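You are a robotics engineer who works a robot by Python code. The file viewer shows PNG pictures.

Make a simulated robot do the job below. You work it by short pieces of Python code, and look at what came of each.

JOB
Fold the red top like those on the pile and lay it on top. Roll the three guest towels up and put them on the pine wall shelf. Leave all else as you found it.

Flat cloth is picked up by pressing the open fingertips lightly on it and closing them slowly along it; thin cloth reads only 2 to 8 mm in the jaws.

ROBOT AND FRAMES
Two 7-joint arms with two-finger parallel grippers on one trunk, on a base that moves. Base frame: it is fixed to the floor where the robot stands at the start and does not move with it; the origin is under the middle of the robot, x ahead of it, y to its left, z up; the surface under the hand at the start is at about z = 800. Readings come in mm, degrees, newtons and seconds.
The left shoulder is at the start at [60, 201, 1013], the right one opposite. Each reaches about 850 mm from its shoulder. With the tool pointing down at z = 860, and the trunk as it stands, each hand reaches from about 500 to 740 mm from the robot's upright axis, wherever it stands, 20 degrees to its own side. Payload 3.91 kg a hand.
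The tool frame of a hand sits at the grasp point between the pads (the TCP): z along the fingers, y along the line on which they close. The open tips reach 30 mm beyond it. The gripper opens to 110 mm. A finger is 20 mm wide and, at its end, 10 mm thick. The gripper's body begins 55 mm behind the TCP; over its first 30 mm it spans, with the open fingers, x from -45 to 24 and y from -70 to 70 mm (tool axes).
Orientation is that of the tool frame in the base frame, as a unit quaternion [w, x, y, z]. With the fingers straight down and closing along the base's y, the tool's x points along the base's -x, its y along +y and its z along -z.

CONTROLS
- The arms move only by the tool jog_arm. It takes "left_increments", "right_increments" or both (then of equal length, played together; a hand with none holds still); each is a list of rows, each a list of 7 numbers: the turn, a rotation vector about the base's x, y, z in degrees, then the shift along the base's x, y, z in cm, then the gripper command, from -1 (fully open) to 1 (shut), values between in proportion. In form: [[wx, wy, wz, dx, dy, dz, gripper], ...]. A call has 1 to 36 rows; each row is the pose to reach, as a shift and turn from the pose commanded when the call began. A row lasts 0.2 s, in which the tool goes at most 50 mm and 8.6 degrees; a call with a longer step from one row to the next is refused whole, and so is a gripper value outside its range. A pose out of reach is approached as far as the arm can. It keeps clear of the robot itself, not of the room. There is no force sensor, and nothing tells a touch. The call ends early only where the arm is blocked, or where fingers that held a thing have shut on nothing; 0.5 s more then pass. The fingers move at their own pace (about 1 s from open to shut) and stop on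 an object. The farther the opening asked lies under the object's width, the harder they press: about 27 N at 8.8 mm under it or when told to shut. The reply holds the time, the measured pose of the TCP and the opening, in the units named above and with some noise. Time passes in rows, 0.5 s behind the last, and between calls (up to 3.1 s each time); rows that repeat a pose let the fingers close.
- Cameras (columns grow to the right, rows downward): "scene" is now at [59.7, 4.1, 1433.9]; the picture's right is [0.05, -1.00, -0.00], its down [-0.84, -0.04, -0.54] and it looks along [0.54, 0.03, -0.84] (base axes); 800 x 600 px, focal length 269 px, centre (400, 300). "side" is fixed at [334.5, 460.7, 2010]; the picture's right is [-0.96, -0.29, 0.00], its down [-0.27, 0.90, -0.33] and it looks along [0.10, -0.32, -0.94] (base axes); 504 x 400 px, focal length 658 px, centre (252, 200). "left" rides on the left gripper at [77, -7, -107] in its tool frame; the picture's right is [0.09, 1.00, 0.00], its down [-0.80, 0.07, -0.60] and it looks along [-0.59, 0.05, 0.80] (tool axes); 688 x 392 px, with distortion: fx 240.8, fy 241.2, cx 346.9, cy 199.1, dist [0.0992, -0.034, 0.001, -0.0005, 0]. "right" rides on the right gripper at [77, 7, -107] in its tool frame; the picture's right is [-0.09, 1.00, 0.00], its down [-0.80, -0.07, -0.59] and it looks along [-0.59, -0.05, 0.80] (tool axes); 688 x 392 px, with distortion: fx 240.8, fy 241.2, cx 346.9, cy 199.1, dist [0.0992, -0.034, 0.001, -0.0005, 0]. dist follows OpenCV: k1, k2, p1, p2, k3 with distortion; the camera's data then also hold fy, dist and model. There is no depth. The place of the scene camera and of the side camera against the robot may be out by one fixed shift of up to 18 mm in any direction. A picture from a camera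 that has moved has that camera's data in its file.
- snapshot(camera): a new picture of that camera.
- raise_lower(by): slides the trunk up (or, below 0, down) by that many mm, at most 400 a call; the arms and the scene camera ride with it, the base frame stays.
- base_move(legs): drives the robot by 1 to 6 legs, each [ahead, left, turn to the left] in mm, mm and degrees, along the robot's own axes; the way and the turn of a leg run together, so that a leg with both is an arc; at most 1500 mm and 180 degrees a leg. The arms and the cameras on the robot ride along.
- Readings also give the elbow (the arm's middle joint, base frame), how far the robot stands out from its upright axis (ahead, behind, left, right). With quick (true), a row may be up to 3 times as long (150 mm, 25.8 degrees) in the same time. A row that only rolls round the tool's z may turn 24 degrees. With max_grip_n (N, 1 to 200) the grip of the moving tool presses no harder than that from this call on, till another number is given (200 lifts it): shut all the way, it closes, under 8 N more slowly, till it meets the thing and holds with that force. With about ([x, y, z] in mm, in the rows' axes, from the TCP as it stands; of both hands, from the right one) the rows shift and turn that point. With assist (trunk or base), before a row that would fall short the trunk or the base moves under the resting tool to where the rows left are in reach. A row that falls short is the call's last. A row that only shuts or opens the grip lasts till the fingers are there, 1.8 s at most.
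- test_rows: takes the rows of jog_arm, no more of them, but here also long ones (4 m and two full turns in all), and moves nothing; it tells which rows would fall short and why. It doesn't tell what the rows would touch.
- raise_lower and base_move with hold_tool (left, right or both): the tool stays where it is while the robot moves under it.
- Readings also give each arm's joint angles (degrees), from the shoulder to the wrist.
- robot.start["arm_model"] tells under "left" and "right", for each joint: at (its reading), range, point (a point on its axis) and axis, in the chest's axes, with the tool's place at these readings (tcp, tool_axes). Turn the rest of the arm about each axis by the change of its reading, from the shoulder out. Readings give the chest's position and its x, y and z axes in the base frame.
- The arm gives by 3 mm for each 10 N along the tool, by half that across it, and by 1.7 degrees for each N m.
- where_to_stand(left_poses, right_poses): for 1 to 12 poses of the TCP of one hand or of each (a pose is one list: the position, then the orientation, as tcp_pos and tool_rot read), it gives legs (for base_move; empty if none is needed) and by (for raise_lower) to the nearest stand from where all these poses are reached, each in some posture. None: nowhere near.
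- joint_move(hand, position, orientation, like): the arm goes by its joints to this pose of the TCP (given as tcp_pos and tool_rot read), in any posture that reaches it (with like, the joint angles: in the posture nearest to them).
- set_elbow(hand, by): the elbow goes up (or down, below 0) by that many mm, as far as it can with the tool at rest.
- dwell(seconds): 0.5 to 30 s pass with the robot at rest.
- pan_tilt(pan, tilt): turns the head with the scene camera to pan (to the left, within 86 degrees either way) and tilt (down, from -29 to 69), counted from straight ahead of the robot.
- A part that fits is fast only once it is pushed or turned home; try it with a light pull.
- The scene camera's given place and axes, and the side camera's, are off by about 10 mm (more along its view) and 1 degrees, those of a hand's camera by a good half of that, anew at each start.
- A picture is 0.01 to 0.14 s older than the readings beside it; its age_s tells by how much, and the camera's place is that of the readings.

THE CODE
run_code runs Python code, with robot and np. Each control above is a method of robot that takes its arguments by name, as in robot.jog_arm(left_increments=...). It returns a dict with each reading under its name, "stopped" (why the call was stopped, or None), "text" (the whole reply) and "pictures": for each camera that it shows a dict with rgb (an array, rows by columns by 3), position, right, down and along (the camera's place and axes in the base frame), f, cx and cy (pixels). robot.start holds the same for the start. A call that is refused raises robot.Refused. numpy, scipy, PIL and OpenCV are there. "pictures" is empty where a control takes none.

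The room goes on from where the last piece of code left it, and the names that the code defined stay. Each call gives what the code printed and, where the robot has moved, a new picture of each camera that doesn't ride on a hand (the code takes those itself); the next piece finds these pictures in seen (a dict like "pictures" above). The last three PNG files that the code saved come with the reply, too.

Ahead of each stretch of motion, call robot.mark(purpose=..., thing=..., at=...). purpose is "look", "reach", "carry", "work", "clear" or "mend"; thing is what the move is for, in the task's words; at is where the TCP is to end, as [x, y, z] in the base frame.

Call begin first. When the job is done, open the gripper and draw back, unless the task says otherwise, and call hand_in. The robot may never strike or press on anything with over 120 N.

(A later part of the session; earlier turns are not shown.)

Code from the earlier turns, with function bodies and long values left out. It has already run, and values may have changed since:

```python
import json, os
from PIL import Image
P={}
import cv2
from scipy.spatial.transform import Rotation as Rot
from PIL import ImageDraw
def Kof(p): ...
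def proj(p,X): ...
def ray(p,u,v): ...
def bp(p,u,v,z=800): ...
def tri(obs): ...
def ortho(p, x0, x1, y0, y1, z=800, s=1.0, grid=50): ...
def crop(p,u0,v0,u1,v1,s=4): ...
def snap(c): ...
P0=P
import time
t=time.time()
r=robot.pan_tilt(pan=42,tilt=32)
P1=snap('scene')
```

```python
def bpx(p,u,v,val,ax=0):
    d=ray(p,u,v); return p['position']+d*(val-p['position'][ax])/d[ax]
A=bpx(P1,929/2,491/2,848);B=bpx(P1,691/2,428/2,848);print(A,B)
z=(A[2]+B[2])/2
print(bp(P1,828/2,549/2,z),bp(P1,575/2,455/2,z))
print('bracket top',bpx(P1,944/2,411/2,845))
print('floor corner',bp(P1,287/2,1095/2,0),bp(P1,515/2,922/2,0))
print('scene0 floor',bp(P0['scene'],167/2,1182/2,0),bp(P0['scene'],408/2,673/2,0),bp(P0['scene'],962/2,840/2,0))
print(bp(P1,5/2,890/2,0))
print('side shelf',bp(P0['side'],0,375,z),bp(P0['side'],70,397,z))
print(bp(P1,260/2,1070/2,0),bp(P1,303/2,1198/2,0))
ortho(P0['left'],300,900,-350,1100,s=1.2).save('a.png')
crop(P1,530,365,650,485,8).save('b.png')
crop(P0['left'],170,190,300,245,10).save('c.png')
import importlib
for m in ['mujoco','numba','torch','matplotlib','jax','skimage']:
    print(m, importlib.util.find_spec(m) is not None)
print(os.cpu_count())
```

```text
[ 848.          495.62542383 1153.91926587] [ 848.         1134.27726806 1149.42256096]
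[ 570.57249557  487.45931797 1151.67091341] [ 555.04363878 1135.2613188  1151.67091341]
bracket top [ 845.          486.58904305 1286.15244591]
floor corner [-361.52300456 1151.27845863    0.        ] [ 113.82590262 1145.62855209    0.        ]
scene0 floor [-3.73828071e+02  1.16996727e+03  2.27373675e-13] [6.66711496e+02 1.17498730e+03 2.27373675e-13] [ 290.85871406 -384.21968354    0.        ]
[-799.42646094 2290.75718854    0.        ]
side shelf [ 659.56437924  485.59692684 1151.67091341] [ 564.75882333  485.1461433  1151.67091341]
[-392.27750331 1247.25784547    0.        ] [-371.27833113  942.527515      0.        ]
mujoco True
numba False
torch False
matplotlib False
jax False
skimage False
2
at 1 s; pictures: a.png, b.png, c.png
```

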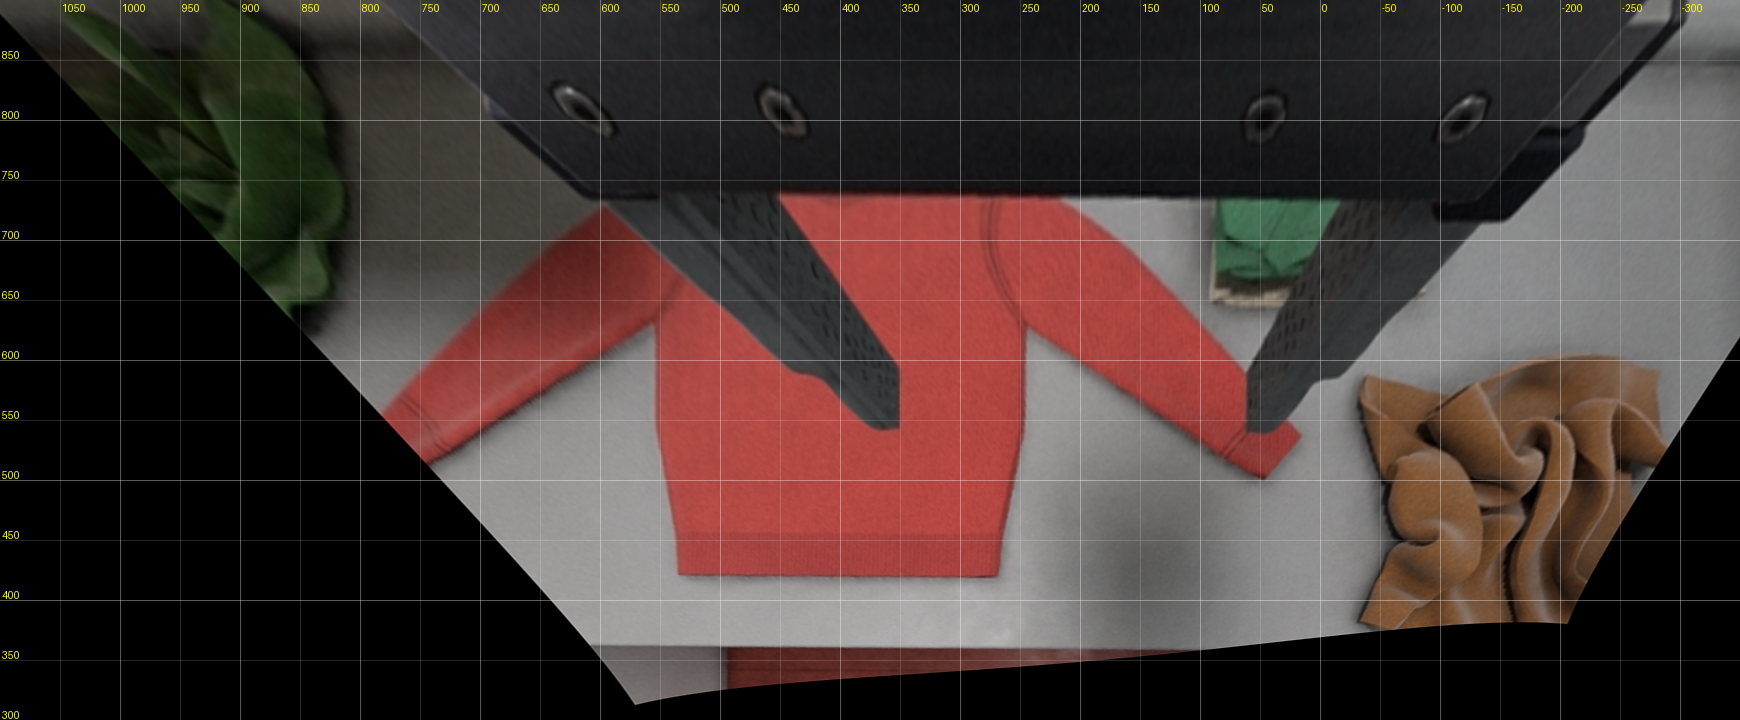

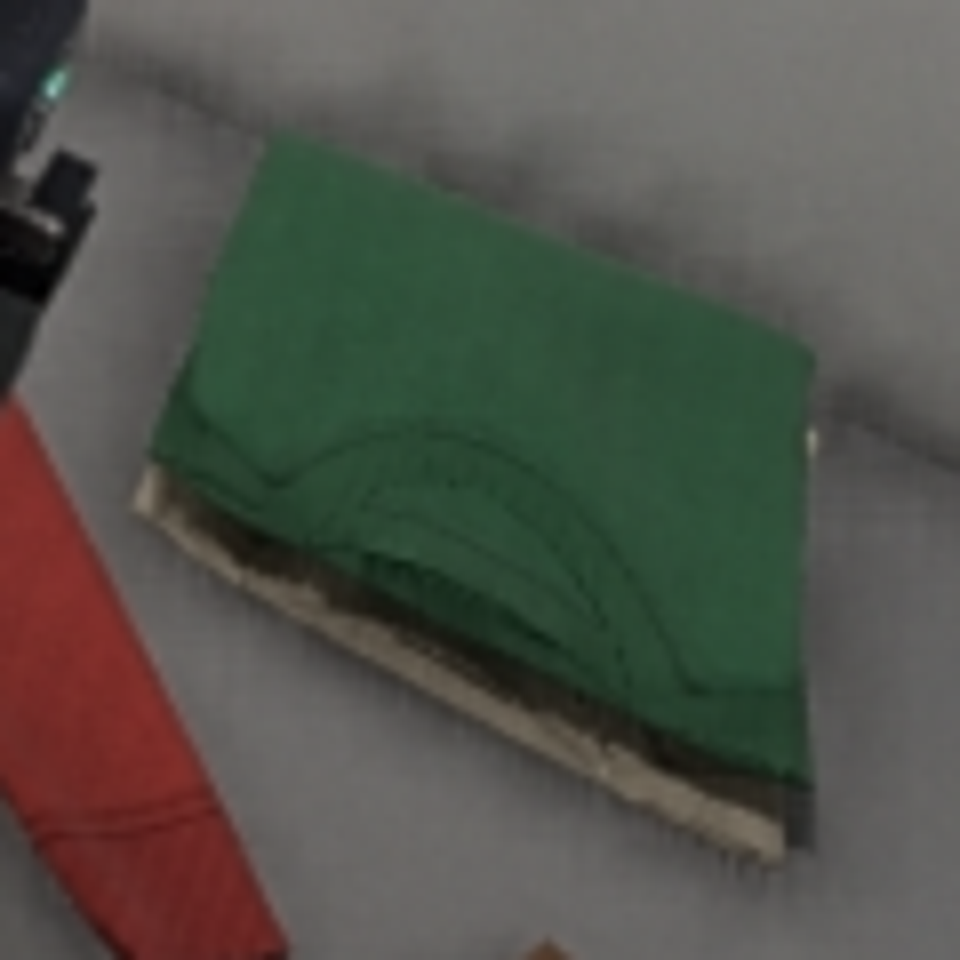

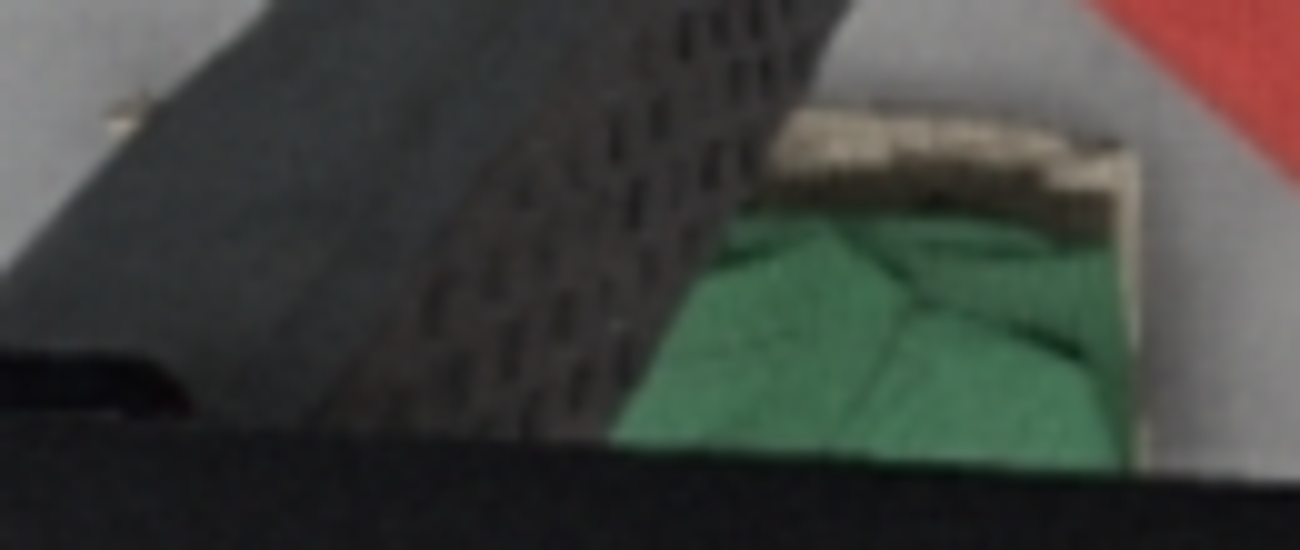

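```python
lib = r'''
from scipy.interpolate import PchipInterpolator
from scipy.spatial.transform import Slerp
from scipy.optimize import least_squares
AM=robot.start['arm_model']
def q2R(q): return Rot.from_quat([q[1],q[2],q[3],q[0]])
def R2q(R):
    x,y,z,w=R.as_quat(); return [w,x,y,z]
DOWN=q2R([0,0,1,0])
def ori(yaw=0,tilt=0,roll=0):
    # yaw about z; tilt>0: fingers point ahead (about closing axis); roll>0: fingers point to the left (before yaw)
    return Rot.from_euler('z',yaw,degrees=True)*Rot.from_euler('x',roll,degrees=True)*Rot.from_euler('y',-tilt,degrees=True)*DOWN
def gv(w): return float(np.clip(1-2*w/110.,-1,1))
S={}   # commanded state
LAST={}
def note_r(r):
    LAST.update({k:v for k,v in r.items() if k!='pictures'}); return r
def sync(r=None,hands=('left','right')):
    r=r or LAST
    for h in hands:
        w=S[h][2] if h in S else 110.
        S[h]=(np.array(r[h+'_tcp_pos'],float),q2R(r[h+'_tool_rot']),w)
def chest(r=None):
    r=r or LAST
    return np.array(r['chest position'],float),np.array(r['chest axes'],float).T
def fk(h,q,ch=None):
    m=AM[h]; c,C=ch or chest()
    R=np.eye(3);t=np.zeros(3);pts=[]
    for i in range(7):
        p=np.array(m['point'][i]);a=np.array(m['axis'][i]);a=a/np.linalg.norm(a)
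        pts.append(R@p+t)
        Ri=cv2.Rodrigues(a*np.radians(q[i]-m['at'][i]))[0]
        t=R@(p-Ri@p)+t; R=R@Ri
    tcp=R@np.array(m['tcp'])+t
    return C@tcp+c, C@R@np.array(m['tool_axes']).T, np.array(pts)@C.T+c
def ik(h,p,R,q0,ch=None,wq=0.03):
    rg=np.array(AM[h]['range']);Rm=R.as_matrix();q0=np.clip(np.array(q0,float),rg[:,0]+.01,rg[:,1]-.01)
    def f(q):
        t,M,_=fk(h,q,ch)
        return np.r_[t-p,np.degrees(Rot.from_matrix(M@Rm.T).as_rotvec())*3,wq*(q-q0)]
    s=least_squares(f,q0,bounds=(rg[:,0],rg[:,1]),max_nfev=30)
    return s.x,float(np.linalg.norm(s.fun[:6]))
def boxd(P,lo,hi): return np.linalg.norm(np.maximum(np.maximum(lo-P,P-hi),0),axis=-1)
SH=(np.array([555,482,1125.]),np.array([850,1140,1152.]))
BR=(np.array([835,478,1125.]),np.array([850,500,1290.]))
def spheres(h,q,ch=None):
    t,M,pts=fk(h,q,ch);L=[]
    for a,b,r0,r1 in [(pts[1],pts[3],60,60),(pts[3],pts[5],55,45),(pts[5],t-100*M[:,2],48,42)]:
        for s in np.linspace(0,1,9): L.append([*(a+(b-a)*s),r0+(r1-r0)*s])
    for x in (-28,8):
        for y in (-52,0,52): L.append([*(t+M@np.array([x,y,-72.])),19])
    L.append([*(t+M@np.array([82,0,-114.])),24])
    return np.array(L)
def clear(L):
    P,r=L[:,:3],L[:,3]
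    return dict(shelf=min((boxd(P,*SH)-r).min(),(boxd(P,*BR)-r).min()),wall=min((848-P[:,0]-r).min(),(P[:,1]+385-r).min(),(1155-P[:,1]-r).min()),
                table=(boxd(P,np.array([348,-400,770.]),np.array([850,1200,800.]))-r).min())
def path(h,wps,start=None):
    # wps: (nrows, pos|None, R|None, width|None): smooth curve through them
    p,R,w=start or S[h]
    T=[0];Ps=[p];Rs=[R];W=[w]
    for n,pp,RR,ww in wps:
        T.append(T[-1]+n);Ps.append(np.array(pp,float) if pp is not None else Ps[-1]);Rs.append(RR if RR is not None else Rs[-1]);W.append(ww if ww is not None else W[-1])
    t=np.arange(1,T[-1]+1)
    Pp=PchipInterpolator(T,np.array(Ps))(t);Rr=Slerp(T,Rot.concatenate(Rs))(t);Ww=np.interp(t,T,W)
    return [(Pp[i],Rr[i],0. if Ww[i]<12.5 else float(Ww[i])) for i in range(len(t))]
def pad(tr):
    n=max(len(v) for v in tr.values())
    return {h:list(v)+[v[-1]]*(n-len(v)) for h,v in tr.items()}
def rows(h,seq,st=None):
    p0,R0,_=st or S[h]
    return [[*map(float,np.degrees((R*R0.inv()).as_rotvec())),*map(float,(p-p0)/10),gv(w)] for p,R,w in seq]
def steps(h,seq):
    s=[S[h]]+list(seq)
    return max(np.linalg.norm(a[0]-b[0]) for a,b in zip(s,s[1:])),max(np.degrees((a[1]*b[1].inv()).magnitude()) for a,b in zip(s,s[1:]))
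def check(tr,ch=None,q0=None,every=1,test=True,verbose=False):
    tr=pad(tr);n=len(next(iter(tr.values())))
    q={h:np.array((q0 or {}).get(h,LAST[h+'_joint angles']),float) for h in ('left','right')}
    worst={};mut=(1e9,0)
    for i in sorted(set(list(range(0,n,every))+[n-1])):
        L={}
        for h in q:
            if h in tr:
                q[h],e=ik(h,tr[h][i][0],tr[h][i][1],q[h],ch)
            L[h]=spheres(h,q[h],ch)
            if h in tr:
                c=clear(L[h]);c['-err']=-e
                rg=np.array(AM[h]['range']);c['lim']=np.minimum(q[h]-rg[:,0],rg[:,1]-q[h]).min()
                for k,v in c.items():
                    if v<worst.setdefault(h,{}).get(k,(1e9,))[0]: worst[h][k]=(round(float(v)),i)
                if verbose: print(i,h,q[h].round(),round(e,1))
        d=(np.linalg.norm(L['left'][:,None,:3]-L['right'][None,:,:3],axis=-1)-L['left'][:,None,3]-L['right'][None,:,3]).min()
        if d<mut[0]: mut=(round(float(d)),i)
    for h in tr: print(h,n,'rows; step',np.round(steps(h,tr[h]),1),worst[h],'q end',q[h].round())
    print('mutual',mut)
    if test and n<=36:
        print(robot.test_rows(**{h+'_increments':rows(h,tr[h]) for h in tr})['text'][:700])
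    return q
def report(r=None):
    r=r or LAST
    for h in ('left','right'):
        print(h,r[h+'_tcp_pos'],'off',(np.array(r[h+'_tcp_pos'])-S[h][0]).round(1),'rot',round(float(np.degrees((q2R(r[h+'_tool_rot'])*S[h][1].inv()).magnitude())),1),'w',r[h+'_width'],'q',np.round(r[h+'_joint angles']),'elb',r[h+'_elbow'])
    print('t',r['time_s'],'stopped',r['stopped'],'chest',r['chest position'])
def go(tr,quiet=False,**kw):
    tr=pad(tr);n=len(next(iter(tr.values())))
    k=int(np.ceil(n/36));ed=np.linspace(0,n,k+1).round().astype(int)
    for a,b in zip(ed,ed[1:]):
        r=note_r(robot.jog_arm(**{h+'_increments':rows(h,tr[h][a:b]) for h in tr},**kw))
        for h in tr: S[h]=tr[h][b-1]
        if r['stopped']:
            print('STOPPED',r['text'][:900]);report();raise RuntimeError('stopped')
    if not quiet: report()
    return r
def mark(p,t,at): robot.mark(purpose=p,thing=t,at=[round(float(a)) for a in at])
'''
exec(lib)
note_r(r); sync()
for h in ('left','right'):
    t,M,pts=fk(h,LAST[h+'_joint angles']);print(t,pts.round())
for tgt,R in [((415,-150,828),ori()),((380,-150,828),ori()),((415,-130,828),ori(0,20)),((515,-375,828),ori(-43,10)),((740,140,828),ori(30,30)),((765,-70,828),ori(0,35))]:
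    x=robot.test_rows(right_increments=rows('right',[(np.array(tgt),R,110)]))
    print(tgt,x['text'][:400])
print(x.keys())
```

```text
[ 437.73201025  193.49850688 1052.93396173] [[  60.  146.  862.]
 [  60.  201. 1013.]
 [  87.  228. 1107.]
 [ 150.  291. 1326.]
 [ 243.  260. 1304.]
 [ 439.  193. 1258.]
 [ 438.  193. 1188.]]
[ 407.24572802 -175.99766168  949.07575851] [[  60. -146.  862.]
 [  60. -201. 1013.]
 [  93. -229. 1105.]
 [ 170. -292. 1319.]
 [ 246. -255. 1266.]
 [ 408. -176. 1154.]
 [ 408. -176. 1084.]]
(415, -150, 828) every row is in reach
(380, -150, 828) every row is in reach
(415, -130, 828) every row is in reach
(515, -375, 828) every row is in reach
(740, 140, 828) right hand would fall short: row 1 (row 1: joint 4 at its end (1 is at the shoulder); short by 10.0 mm and 1.0 degrees; no clear posture reaches the last pose from here; it does with the base 100.0 mm ahead and 0.0 to the left; it does with the tool turned by [15.0, -26.0, 0.0] degrees about the base axes; with assist the robot looks for a place from which the rows are in reach)
(765, -70, 828) every row is in reach
dict_keys(['stopped', 'text', 'every row is in reach', 'pictures'])
at 1 s; pictures: scene, side
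```

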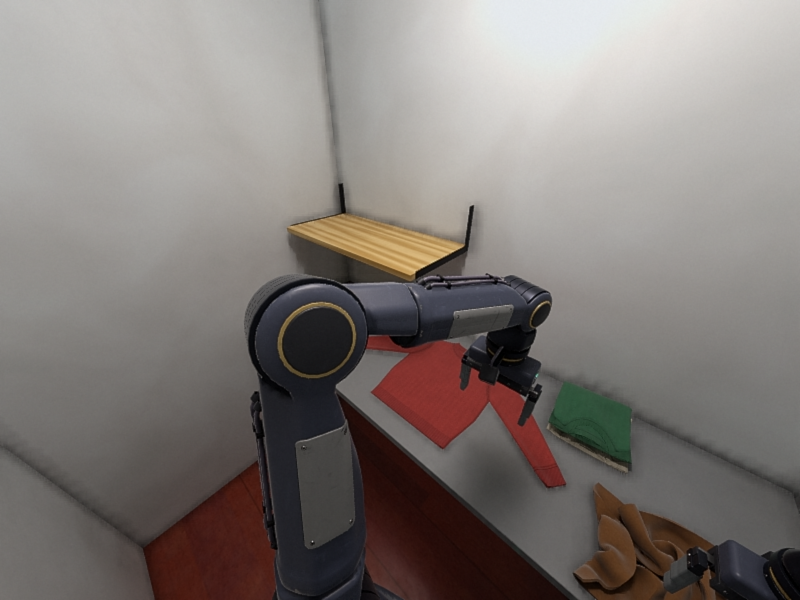

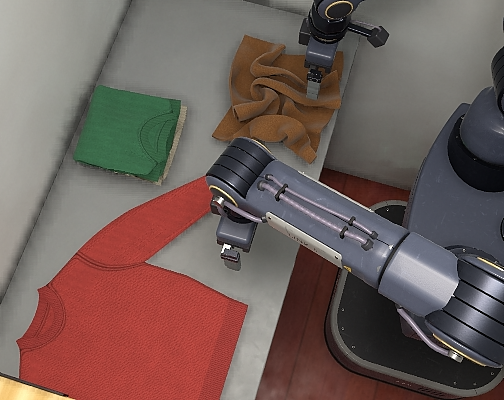

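```python
mark('reach','red top',[470,594,1052])
r=note_r(robot.base_move(legs=[[30,400,0]]));print(r['text'])
r=note_r(robot.pan_tilt(pan=0,tilt=52)); sync()
P2={c:snap(c) for c in ['scene','side','left','right']}
print(P2['scene']['position'],P2['side']['position'])
ortho(P2['scene'],300,900,-350,1200,s=1.1).save('a.png')
ortho(P2['left'],300,900,100,1200,s=1.4).save('b.png')
ortho(P2['right'],300,900,-200,700,s=1.4).save('c.png')
```

```text
time_s: 4.0
left_tcp_pos: [467.6, 593.2, 1052.4]
left_tool_rot: [-0.002, -0.003, 1.0, 0.001]
left_width: 109.8
left_joint angles: [-14.1, 16.0, -0.6, 92.2, -19.8, 77.6, 18.9]
left_elbow: [178.0, 691.0, 1326.0]
right_tcp_pos: [439.3, 223.4, 948.5]
right_tool_rot: [-0.001, -0.003, 1.0, 0.0]
right_width: 109.8
right_joint angles: [-10.1, 19.2, 1.9, 109.4, -24.1, 58.2, 26.0]
right_elbow: [200.0, 107.0, 1319.0]
trunk travel left (down, up): [-457.0, 133.0]
robot x, y, heading: [27.3, 399.2, 0.5]
stands out: [490.0, 290.0, 360.0, 360.0]
chest position: [30.8, 397.7, 1012.6]
chest axes: [[1.0, 0.0058, -0.0016], [-0.0058, 1.0, 0.0007], [0.0016, -0.0007, 1.0]]
head pan, tilt: [42.0, 32.0]
[  97.   398.9 1442.4] [ 334.5  460.7 2010. ]
at 6 s; pictures: scene, side, a.png, b.png, c.png
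```

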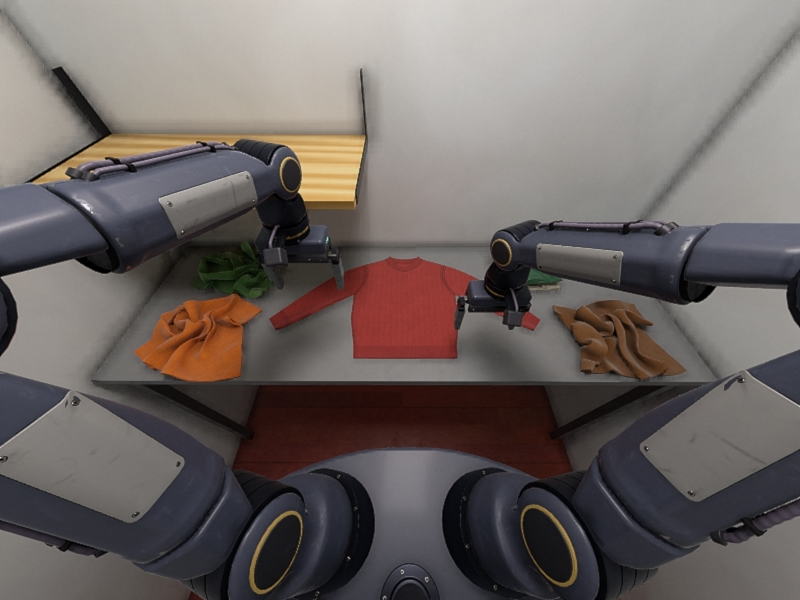

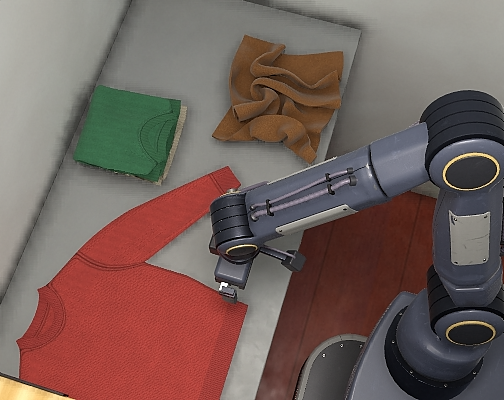

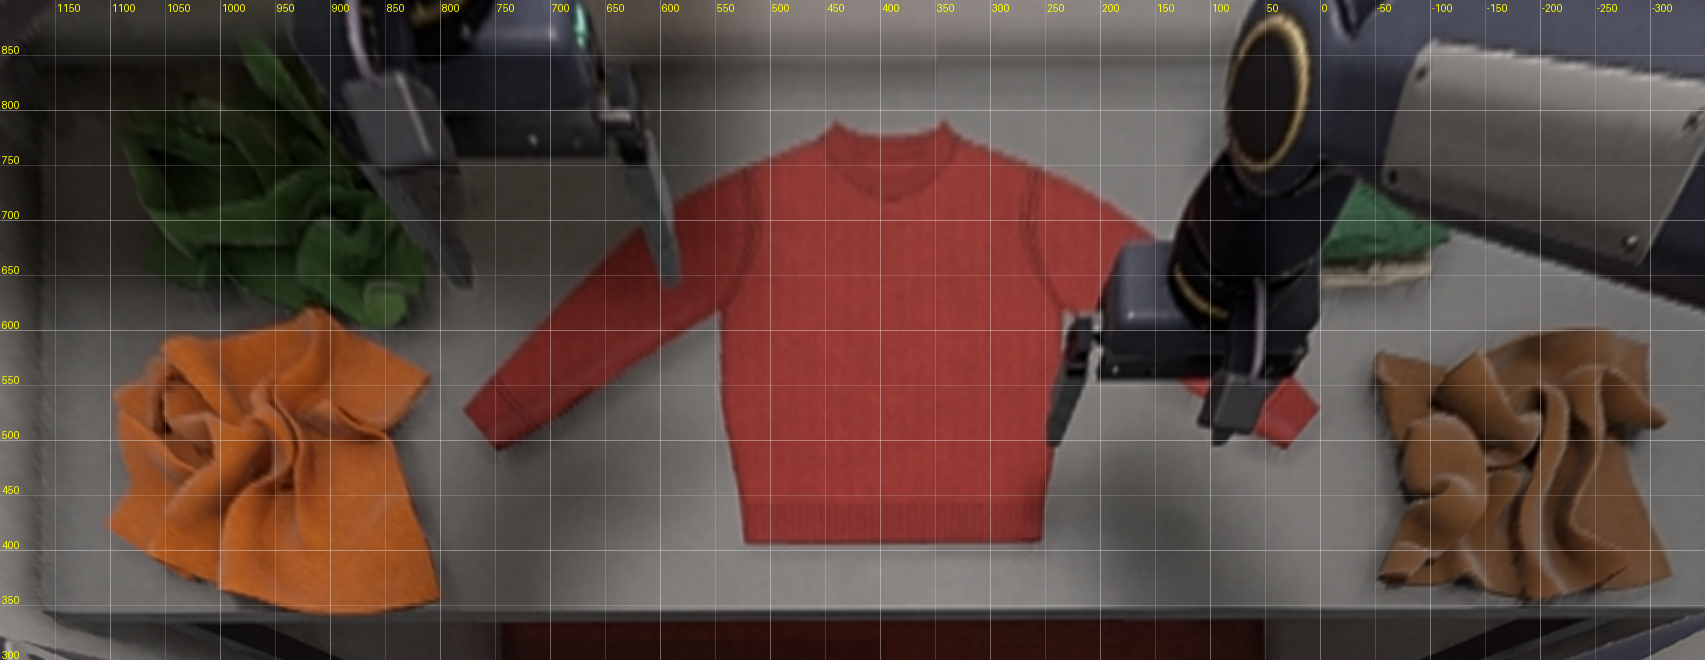

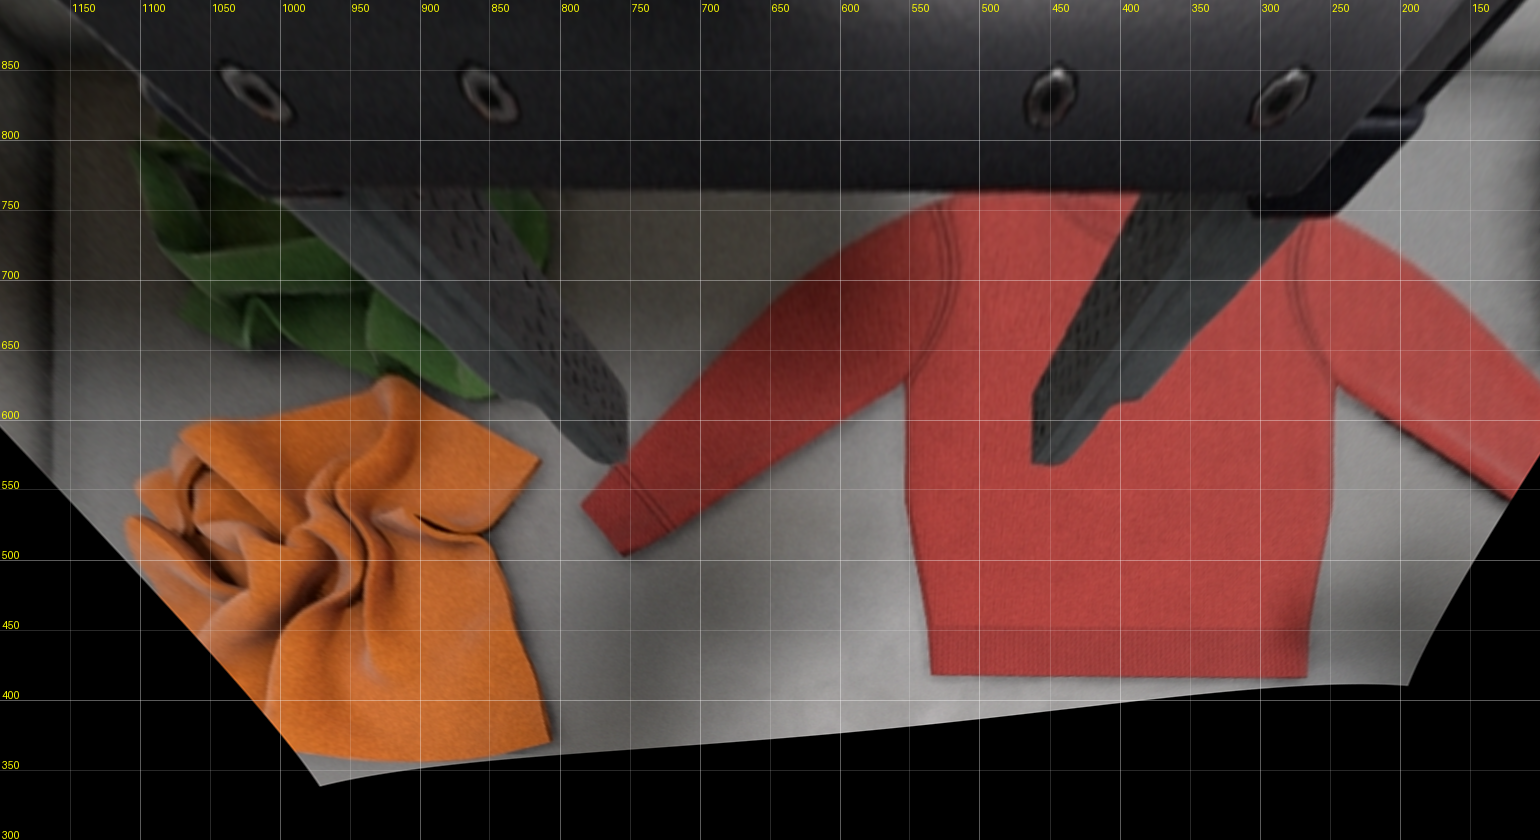

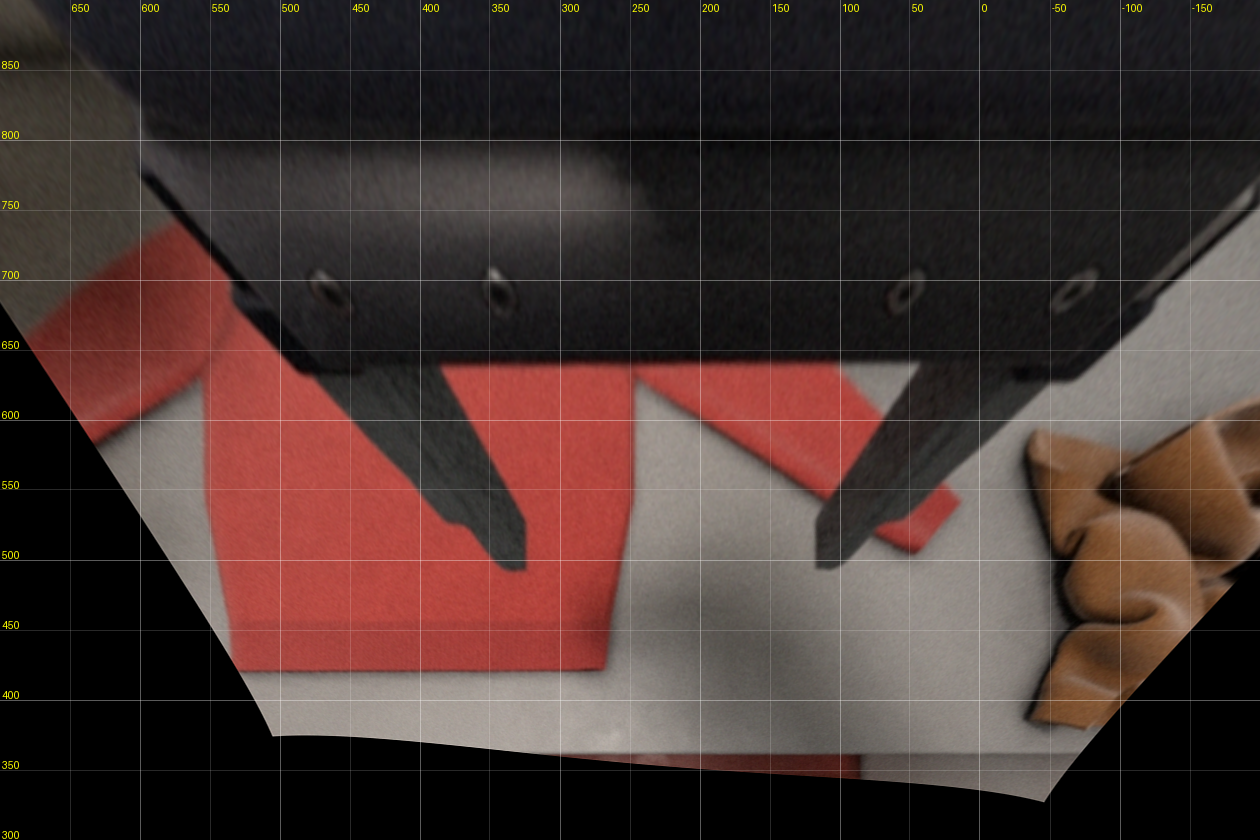

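```python
def corr(p,x):
    B=np.array([p['right'],p['down'],p['along']]).T
    B2=B@Rot.from_rotvec(np.radians(x[:3])).as_matrix()
    q=dict(p);q['position']=p['position']+B@x[3:];q['right'],q['down'],q['along']=B2.T;return q
def fitc(data):
    def f(x):
        return np.r_[np.concatenate([(proj(corr(p,x),[*t,800])-proj(p,[*a,800]))/0.7 for p,a,t in data]),x[:3]/1.,x[3:]/10.]
    s=least_squares(f,np.zeros(6));print(s.x.round(2),np.abs(s.fun).max());return s.x
sc=P2['scene']
CAL={'scene':fitc([(sc,(406.4,522.7),(419.5,535)),(sc,(406.4,252.7),(419.5,268)),(sc,(490.9,747.3),(503,755)),(sc,(526.4,779.1),(539,786)),(sc,(492.7,30.9),(504,47)),(sc,(529.1,0),(540,15)),(sc,(617.3,544.5),(628,553)),(sc,(356.4,800),(370,807)),(sc,(579,-51),(590,-36))]),
 'side':fitc([(P0['side'],(405.7,249.3),(419.5,268)),(P0['side'],(616.4,227.1),(629,247)),(P0['side'],(575,-58),(590,-36))])}
def snap(c):
    p=robot.snapshot(camera=c)['pictures'][c]
    return corr(p,CAL[c]) if c in CAL else p
sc=corr(sc,CAL['scene'])
print('wall',bp(sc,400,246), 'shelf',bpx(sc,364,136,858), bp(sc,356,202,1150))
def tip2tcp(tip,R): return np.array(tip,float)-30*R.apply([0,0,1])
YC=401.5
RL=ori(41);RR=ori(-41)
dL=np.array([-.66,.75,0]);dR=np.array([-.66,-.75,0])
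cL=np.array([521,770.5,0]);cR=np.array([522,31,0])
gL=cL-12*dL;gR=cR-12*dR
Z=np.array([0,0,1.])
tr={'left':path('left',[(6,[500,730,930],ori(30),60),(4,gL+860*Z,RL,36)]),
    'right':path('right',[(6,[505,75,905],ori(-30),60),(4,gR+860*Z,RR,36)])}
check(tr)
```

```text
[  0.39   0.22   0.06 -14.82  -3.57  14.88] 1.4878577611441433
[-0.5  -0.73 -0.22 -3.69  3.22  2.3 ] 0.7259025940721233
wall [852.94921685 413.86967067 800.        ] shelf [ 858.          506.10552401 1154.66030643] [ 566.17080436  496.79339961 1150.        ]
left 10 rows; step [37.6  4.9] {'shelf': (1, 7), 'wall': (245, 9), 'table': (113, 9), '-err': (0, 9), 'lim': (41, 0)} q end [  7.  37. -14.  87. -14.  52.  31.]
right 10 rows; step [36.4  5.1] {'shelf': (255, 0), 'wall': (244, 9), 'table': (113, 9), '-err': (0, 9), 'lim': (45, 0)} q end [ 10.  36. -11.  87. -16.  52.  33.]
mutual (283, 9)
every row is in reach
at 6 s; pictures: scene, side
```

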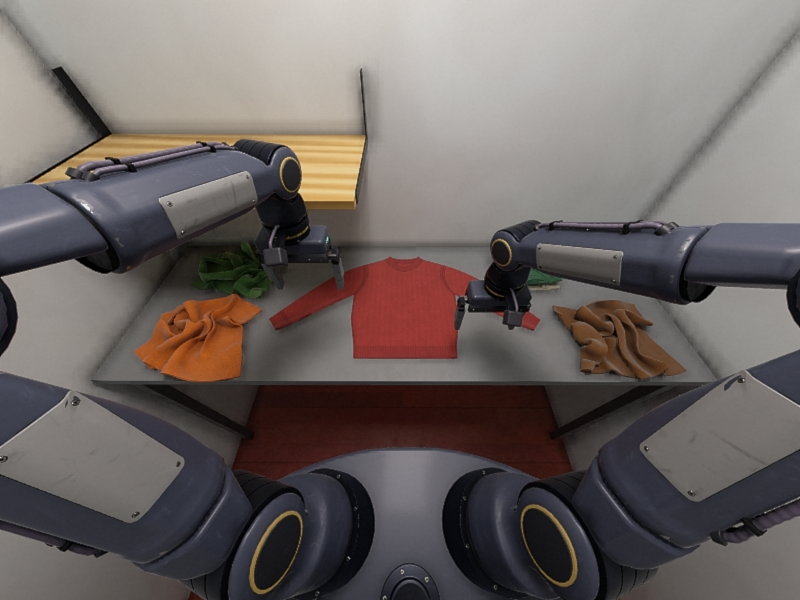

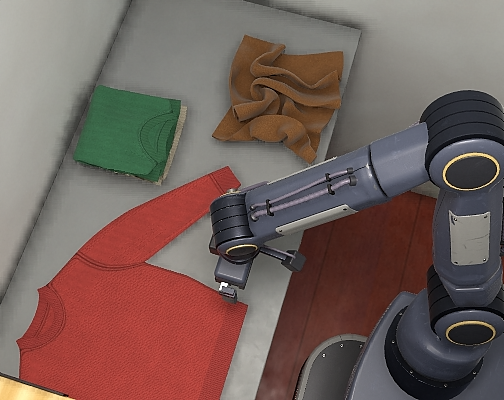

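```python
SH=(np.array([562,492,1128.]),np.array([858,1150,1155.]))
def low(R):
    # offset from the TCP to the lowest edge of the fingertips (tilt about the closing axis)
    xz=R.apply([1,0,0])[2]
    return R.apply([-8*np.clip(xz/0.15,-1,1),0,30])
def at(c,R): return np.array(c,float)-low(R)
RL=ori(41,22)
tr={'left':path('left',[(6,[490,725,930],ori(27,15),60),(4,at(gL+828*Z,RL),RL,36)]),
    'right':path('right',[(6,[505,75,905],ori(-28),60),(4,at(gR+828*Z,RR),RR,36)])}
check(tr)
mark('reach','red top: cuffs',tr['left'][-1][0])
go(tr)
def hands(name='a.png',s=1.5,cams=('left','right')):
    global HP
    HP={c:snap(c) for c in cams}
    im=np.concatenate([HP[c]['rgb'][:300] for c in cams],0)
    Image.fromarray(im).resize((int(im.shape[1]*s),int(im.shape[0]*s)),Image.BICUBIC).save(name)
hands()
def side2(ims,name):
    W=sum(i.width for i in ims);H=max(i.height for i in ims);o=Image.new('RGB',(W,H));x=0
    for i in ims:o.paste(i,(x,0));x+=i.width
    o.save(name)
side2([ortho(HP['left'],440,600,680,840,s=4,grid=20),ortho(HP['right'],440,600,-40,120,s=4,grid=20)],'b.png')
```

```text
left 10 rows; step [35.9  5.1] {'shelf': (49, 0), 'wall': (270, 9), 'table': (104, 9), '-err': (0, 9), 'lim': (44, 0)} q end [ -7.  33. -27. 105. -37.  24.  57.]
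right 10 rows; step [36.4  4.7] {'shelf': (267, 0), 'wall': (244, 9), 'table': (111, 9), '-err': (0, 9), 'lim': (45, 0)} q end [ 10.  36. -11.  88. -16.  51.  33.]
mutual (283, 9)
every row is in reach
left [525.1, 758.6, 859.3] off [-0.9 -0.4  0.5] rot 0.3 w 35.7 q [ -6.  32. -26. 106. -39.  24.  58.] elb [265.0, 681.0, 1289.0]
right [529.0, 39.2, 858.8] off [-0.9 -0.8  0.8] rot 0.3 w 36.1 q [  9.  36. -11.  88. -16.  52.  32.] elb [286.0, 75.0, 1259.0]
t 8.7 stopped None chest [31.3, 398.4, 1012.6]
at 9 s; pictures: scene, side, a.png, b.png
```

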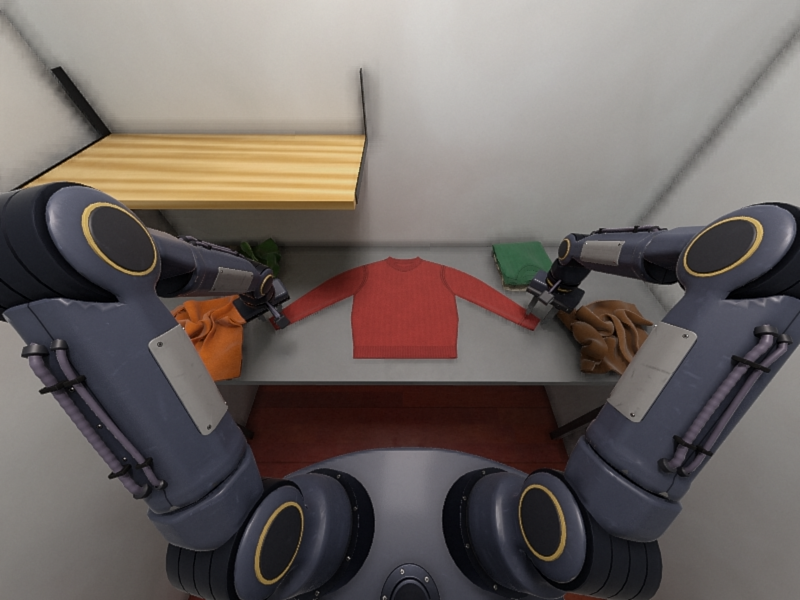

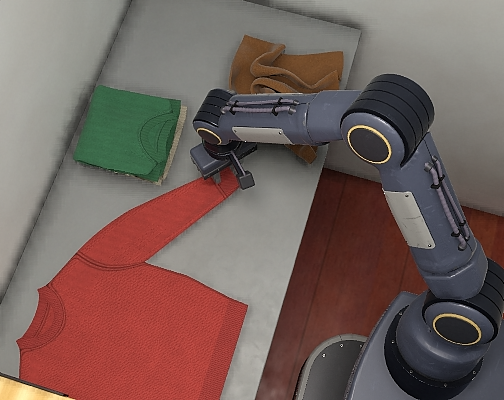

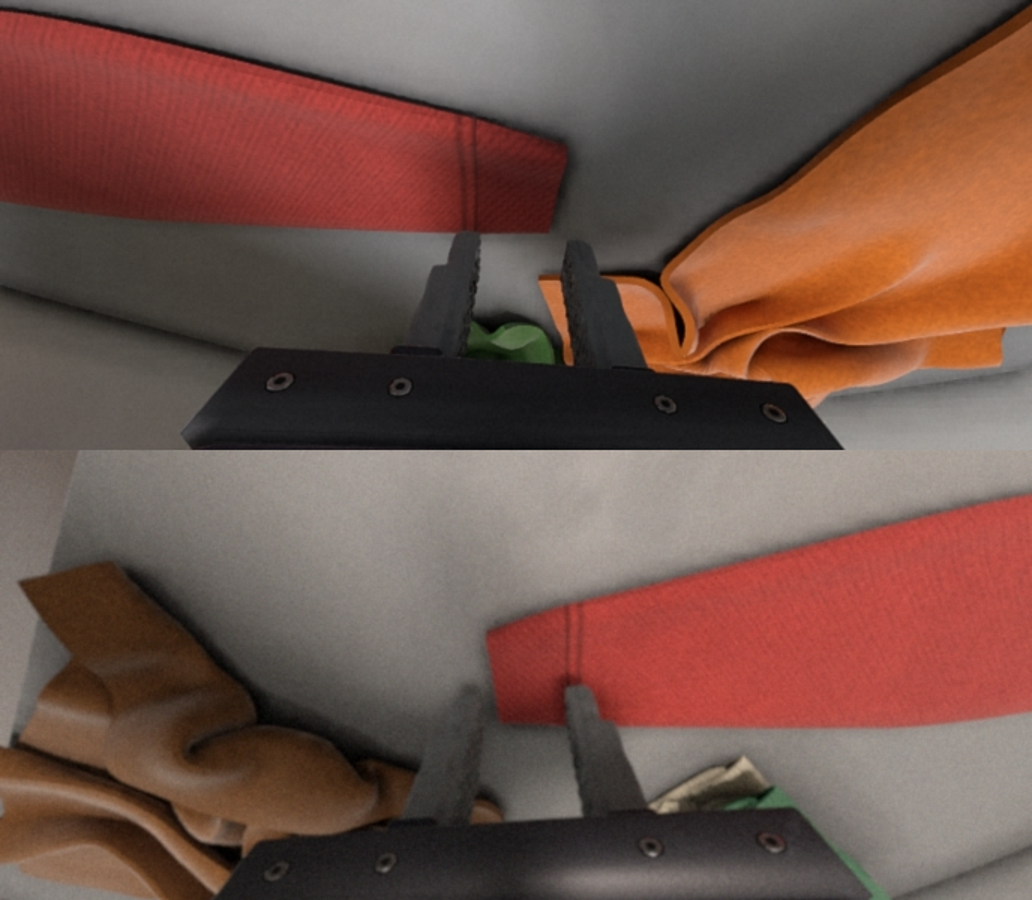

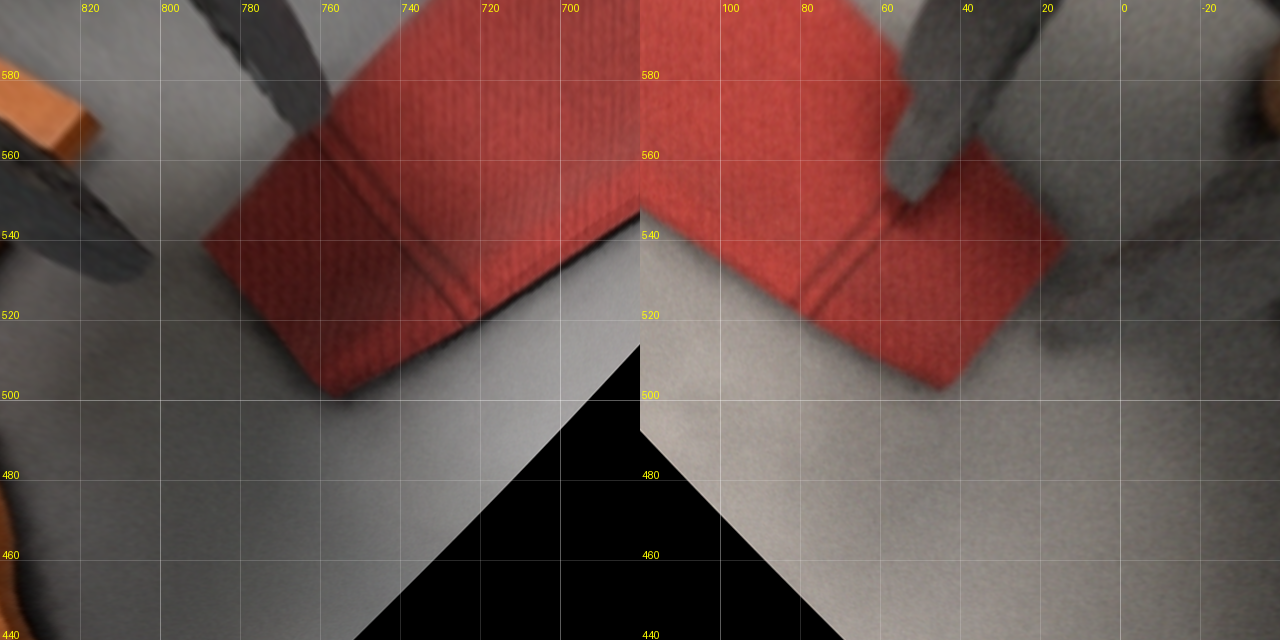

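```python
cL=np.array([520.5,772.5,0]);cR=np.array([521.5,29,0])
gL=cL-13*dL;gR=cR-13*dR
tr={'left':path('left',[(2,at(gL+805*Z,RL),RL,36),(2,at(gL+798*Z,RL),RL,36)]),
    'right':path('right',[(2,at(gR+805*Z,RR),RR,36),(2,at(gR+798*Z,RR),RR,36)])}
mark('reach','red top: cuffs',tr['left'][-1][0])
go(tr);hands()
```

```text
left [525.4, 759.4, 832.6] off [-0.8 -0.8  3.8] rot 0.5 w 35.3 q [ -6.  36. -27. 106. -40.  19.  60.] elb [286.0, 675.0, 1277.0]
right [529.4, 38.3, 831.9] off [-0.7 -0.5  3.9] rot 0.3 w 36.1 q [ 10.  39. -12.  88. -16.  48.  32.] elb [299.0, 72.0, 1247.0]
t 9.7 stopped None chest [30.5, 398.4, 1013.0]
at 10 s; pictures: scene, side, a.png
```

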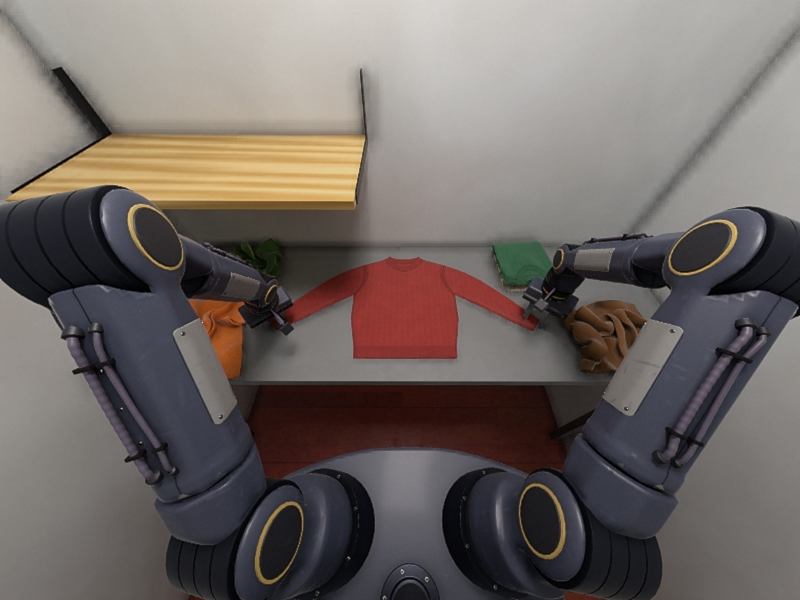

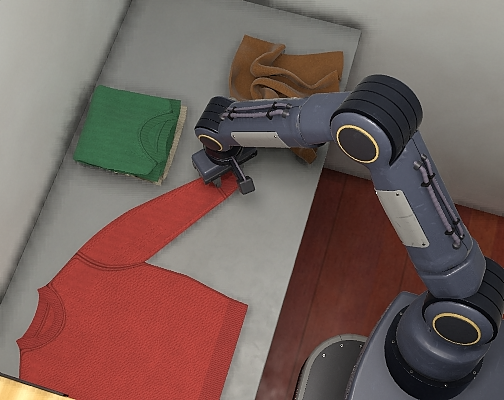

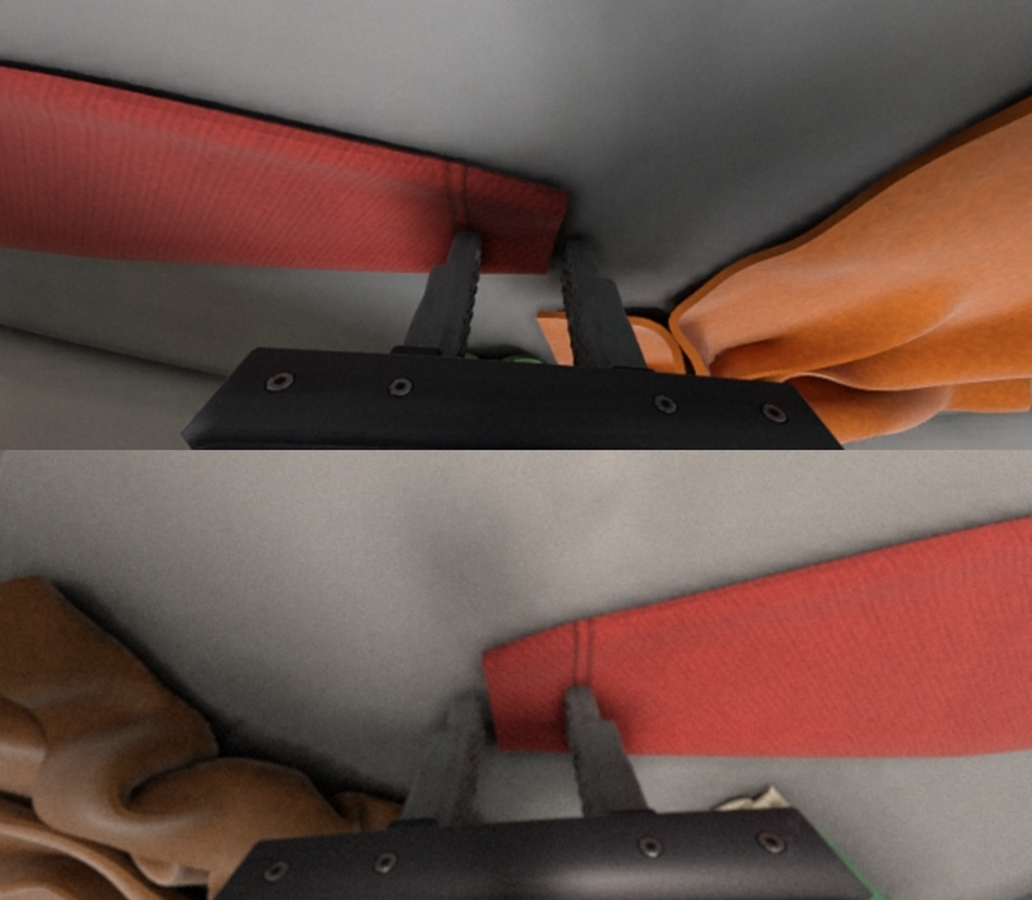

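```python
def closing(h,d,shift,dz=0,n=4):
    p,R,w=S[h];seq=[]
    for i in range(1,n+1):
        seq.append((p+d*shift*max(0,i-1)/(n+1)+dz*Z*min(1,i/2),R,w+(13-w)*i/n))
    seq.append((p+d*shift*n/(n+1)+dz*Z,R,0.));seq.append((p+d*shift+dz*Z,R,0.));seq.append((p+d*shift+dz*Z,R,0.))
    return seq
mark('work','red top: pinch cuffs',S['left'][0])
go({'left':closing('left',-dL,13,1),'right':closing('right',-dR,13,1)})
go({'left':path('left',[(2,S['left'][0]+22*Z-6*dL,None,None)]),'right':path('right',[(2,S['right'][0]+22*Z-6*dR,None,None)])})
hands()
```

```text
left [533.6, 750.6, 833.0] off [-1.2  0.1  3.2] rot 0.4 w 4.6 q [ -8.  38. -28. 105. -39.  20.  61.] elb [292.0, 666.0, 1275.0]
right [537.7, 46.5, 832.0] off [-1. -2.  3.] rot 0.2 w 4.2 q [  9.  40. -12.  87. -16.  48.  33.] elb [305.0, 77.0, 1245.0]
t 12.2 stopped None chest [30.4, 398.4, 1012.7]
left [537.3, 744.8, 852.3] off [-1.4 -1.2  0.5] rot 0.2 w 4.2 q [ -9.  35. -27. 104. -38.  24.  60.] elb [279.0, 668.0, 1283.0]
right [541.9, 52.8, 852.0] off [-0.7 -0.2  1. ] rot 0.3 w 3.4 q [  8.  38. -12.  86. -15.  51.  34.] elb [298.0, 81.0, 1253.0]
t 13.1 stopped None chest [31.4, 398.4, 1012.5]
at 13 s; pictures: scene, side, a.png
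```

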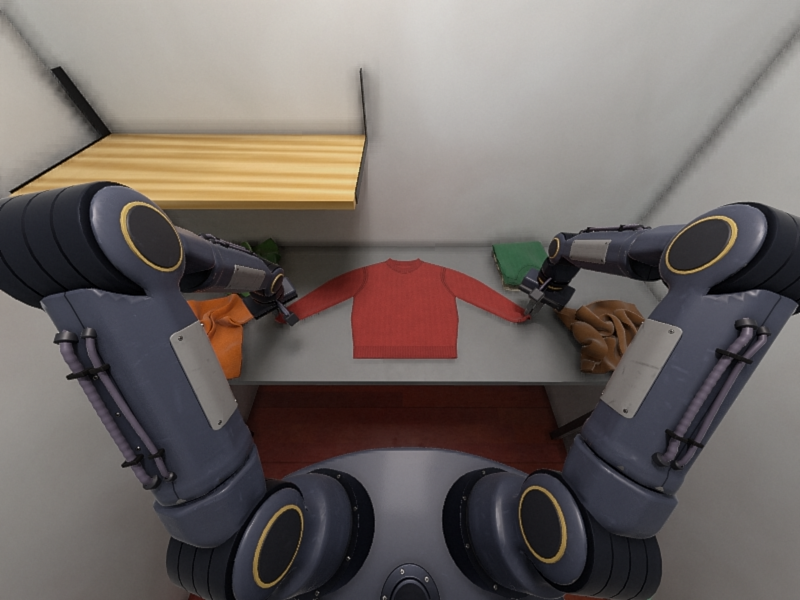

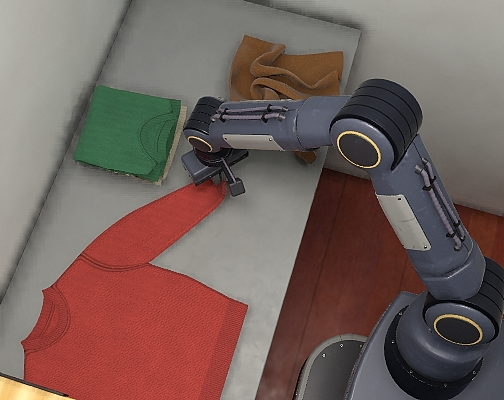

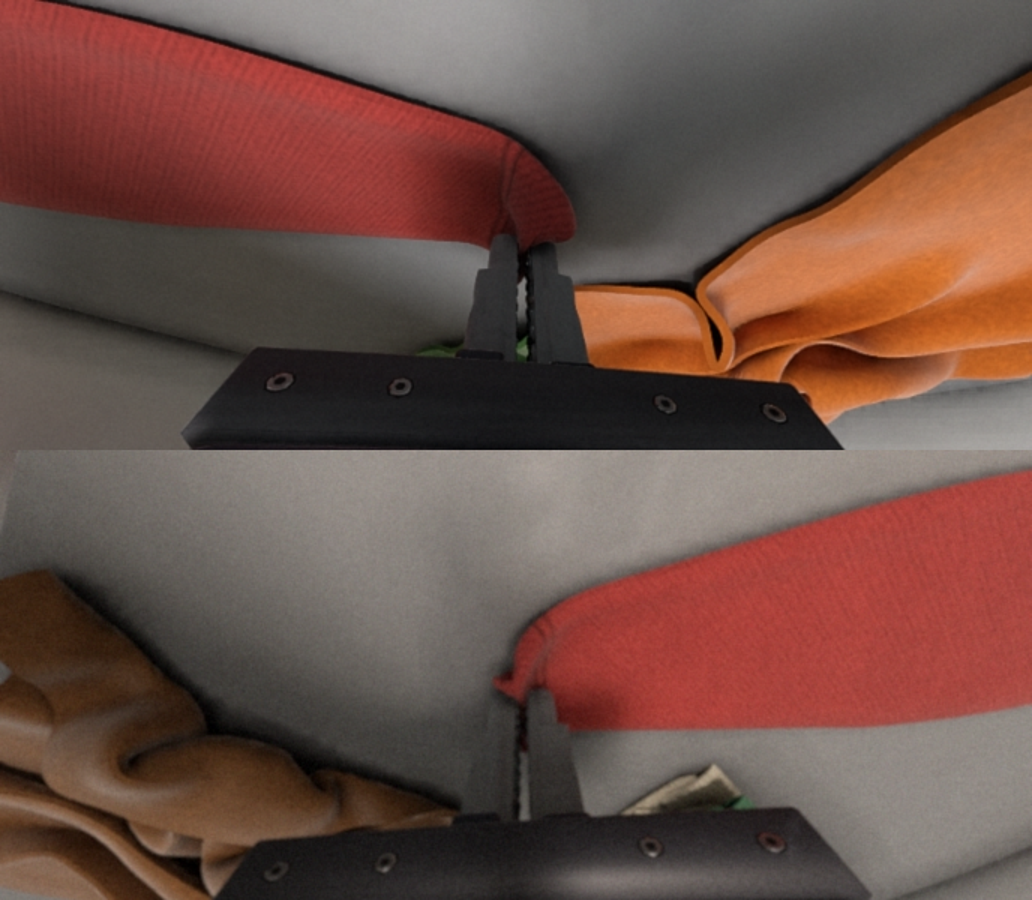

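```python
def tipof(h): return S[h][0]+S[h][1].apply([0,0,30])
def arch(h,end,H,n,Rf,zpow=1.0,w=None):
    p0=tipof(h);end=np.array(end,float);seq=[]
    for i in range(1,n+1):
        t=i/n; s=0.5*t+0.5*(1-np.cos(np.pi*t))/2
        a=np.pi*s; u=0.65*(1-np.cos(a))/2+0.35*s
        p=p0+(end-p0)*u+Z*H*np.sin(a)**zpow
        R=Rf(s); seq.append((tip2tcp(p,R),R,S[h][2] if w is None else w))
    return seq
def lerp(a,b,s): return np.array(a,float)+(np.array(b,float)-np.array(a,float))*s
seq=arch('right',[507,YC-13,822],95,20,lambda s:ori(*lerp((-41,0,0),(52,0,-42),s)))
f=np.array([-.8,.6,0]);p,R,_=seq[-1]
seq2=[(p,R,26.),(p,R,26.),(p+6*f+4*Z,R,26.)]
seq2+=path('right',[(3,p+35*f+45*Z,R,26)],start=seq2[-1])
check({'right':seq+seq2})
```

```text
right 26 rows; step [30.9  6.5] {'shelf': (77, 12), 'wall': (231, 0), 'table': (44, 19), '-err': (0, 25), 'lim': (46, 10)} q end [-51.  53.  -3. 102. -65.  61.  42.]
mutual (109, 25)
every row is in reach
at 13 s; pictures: scene, side
```

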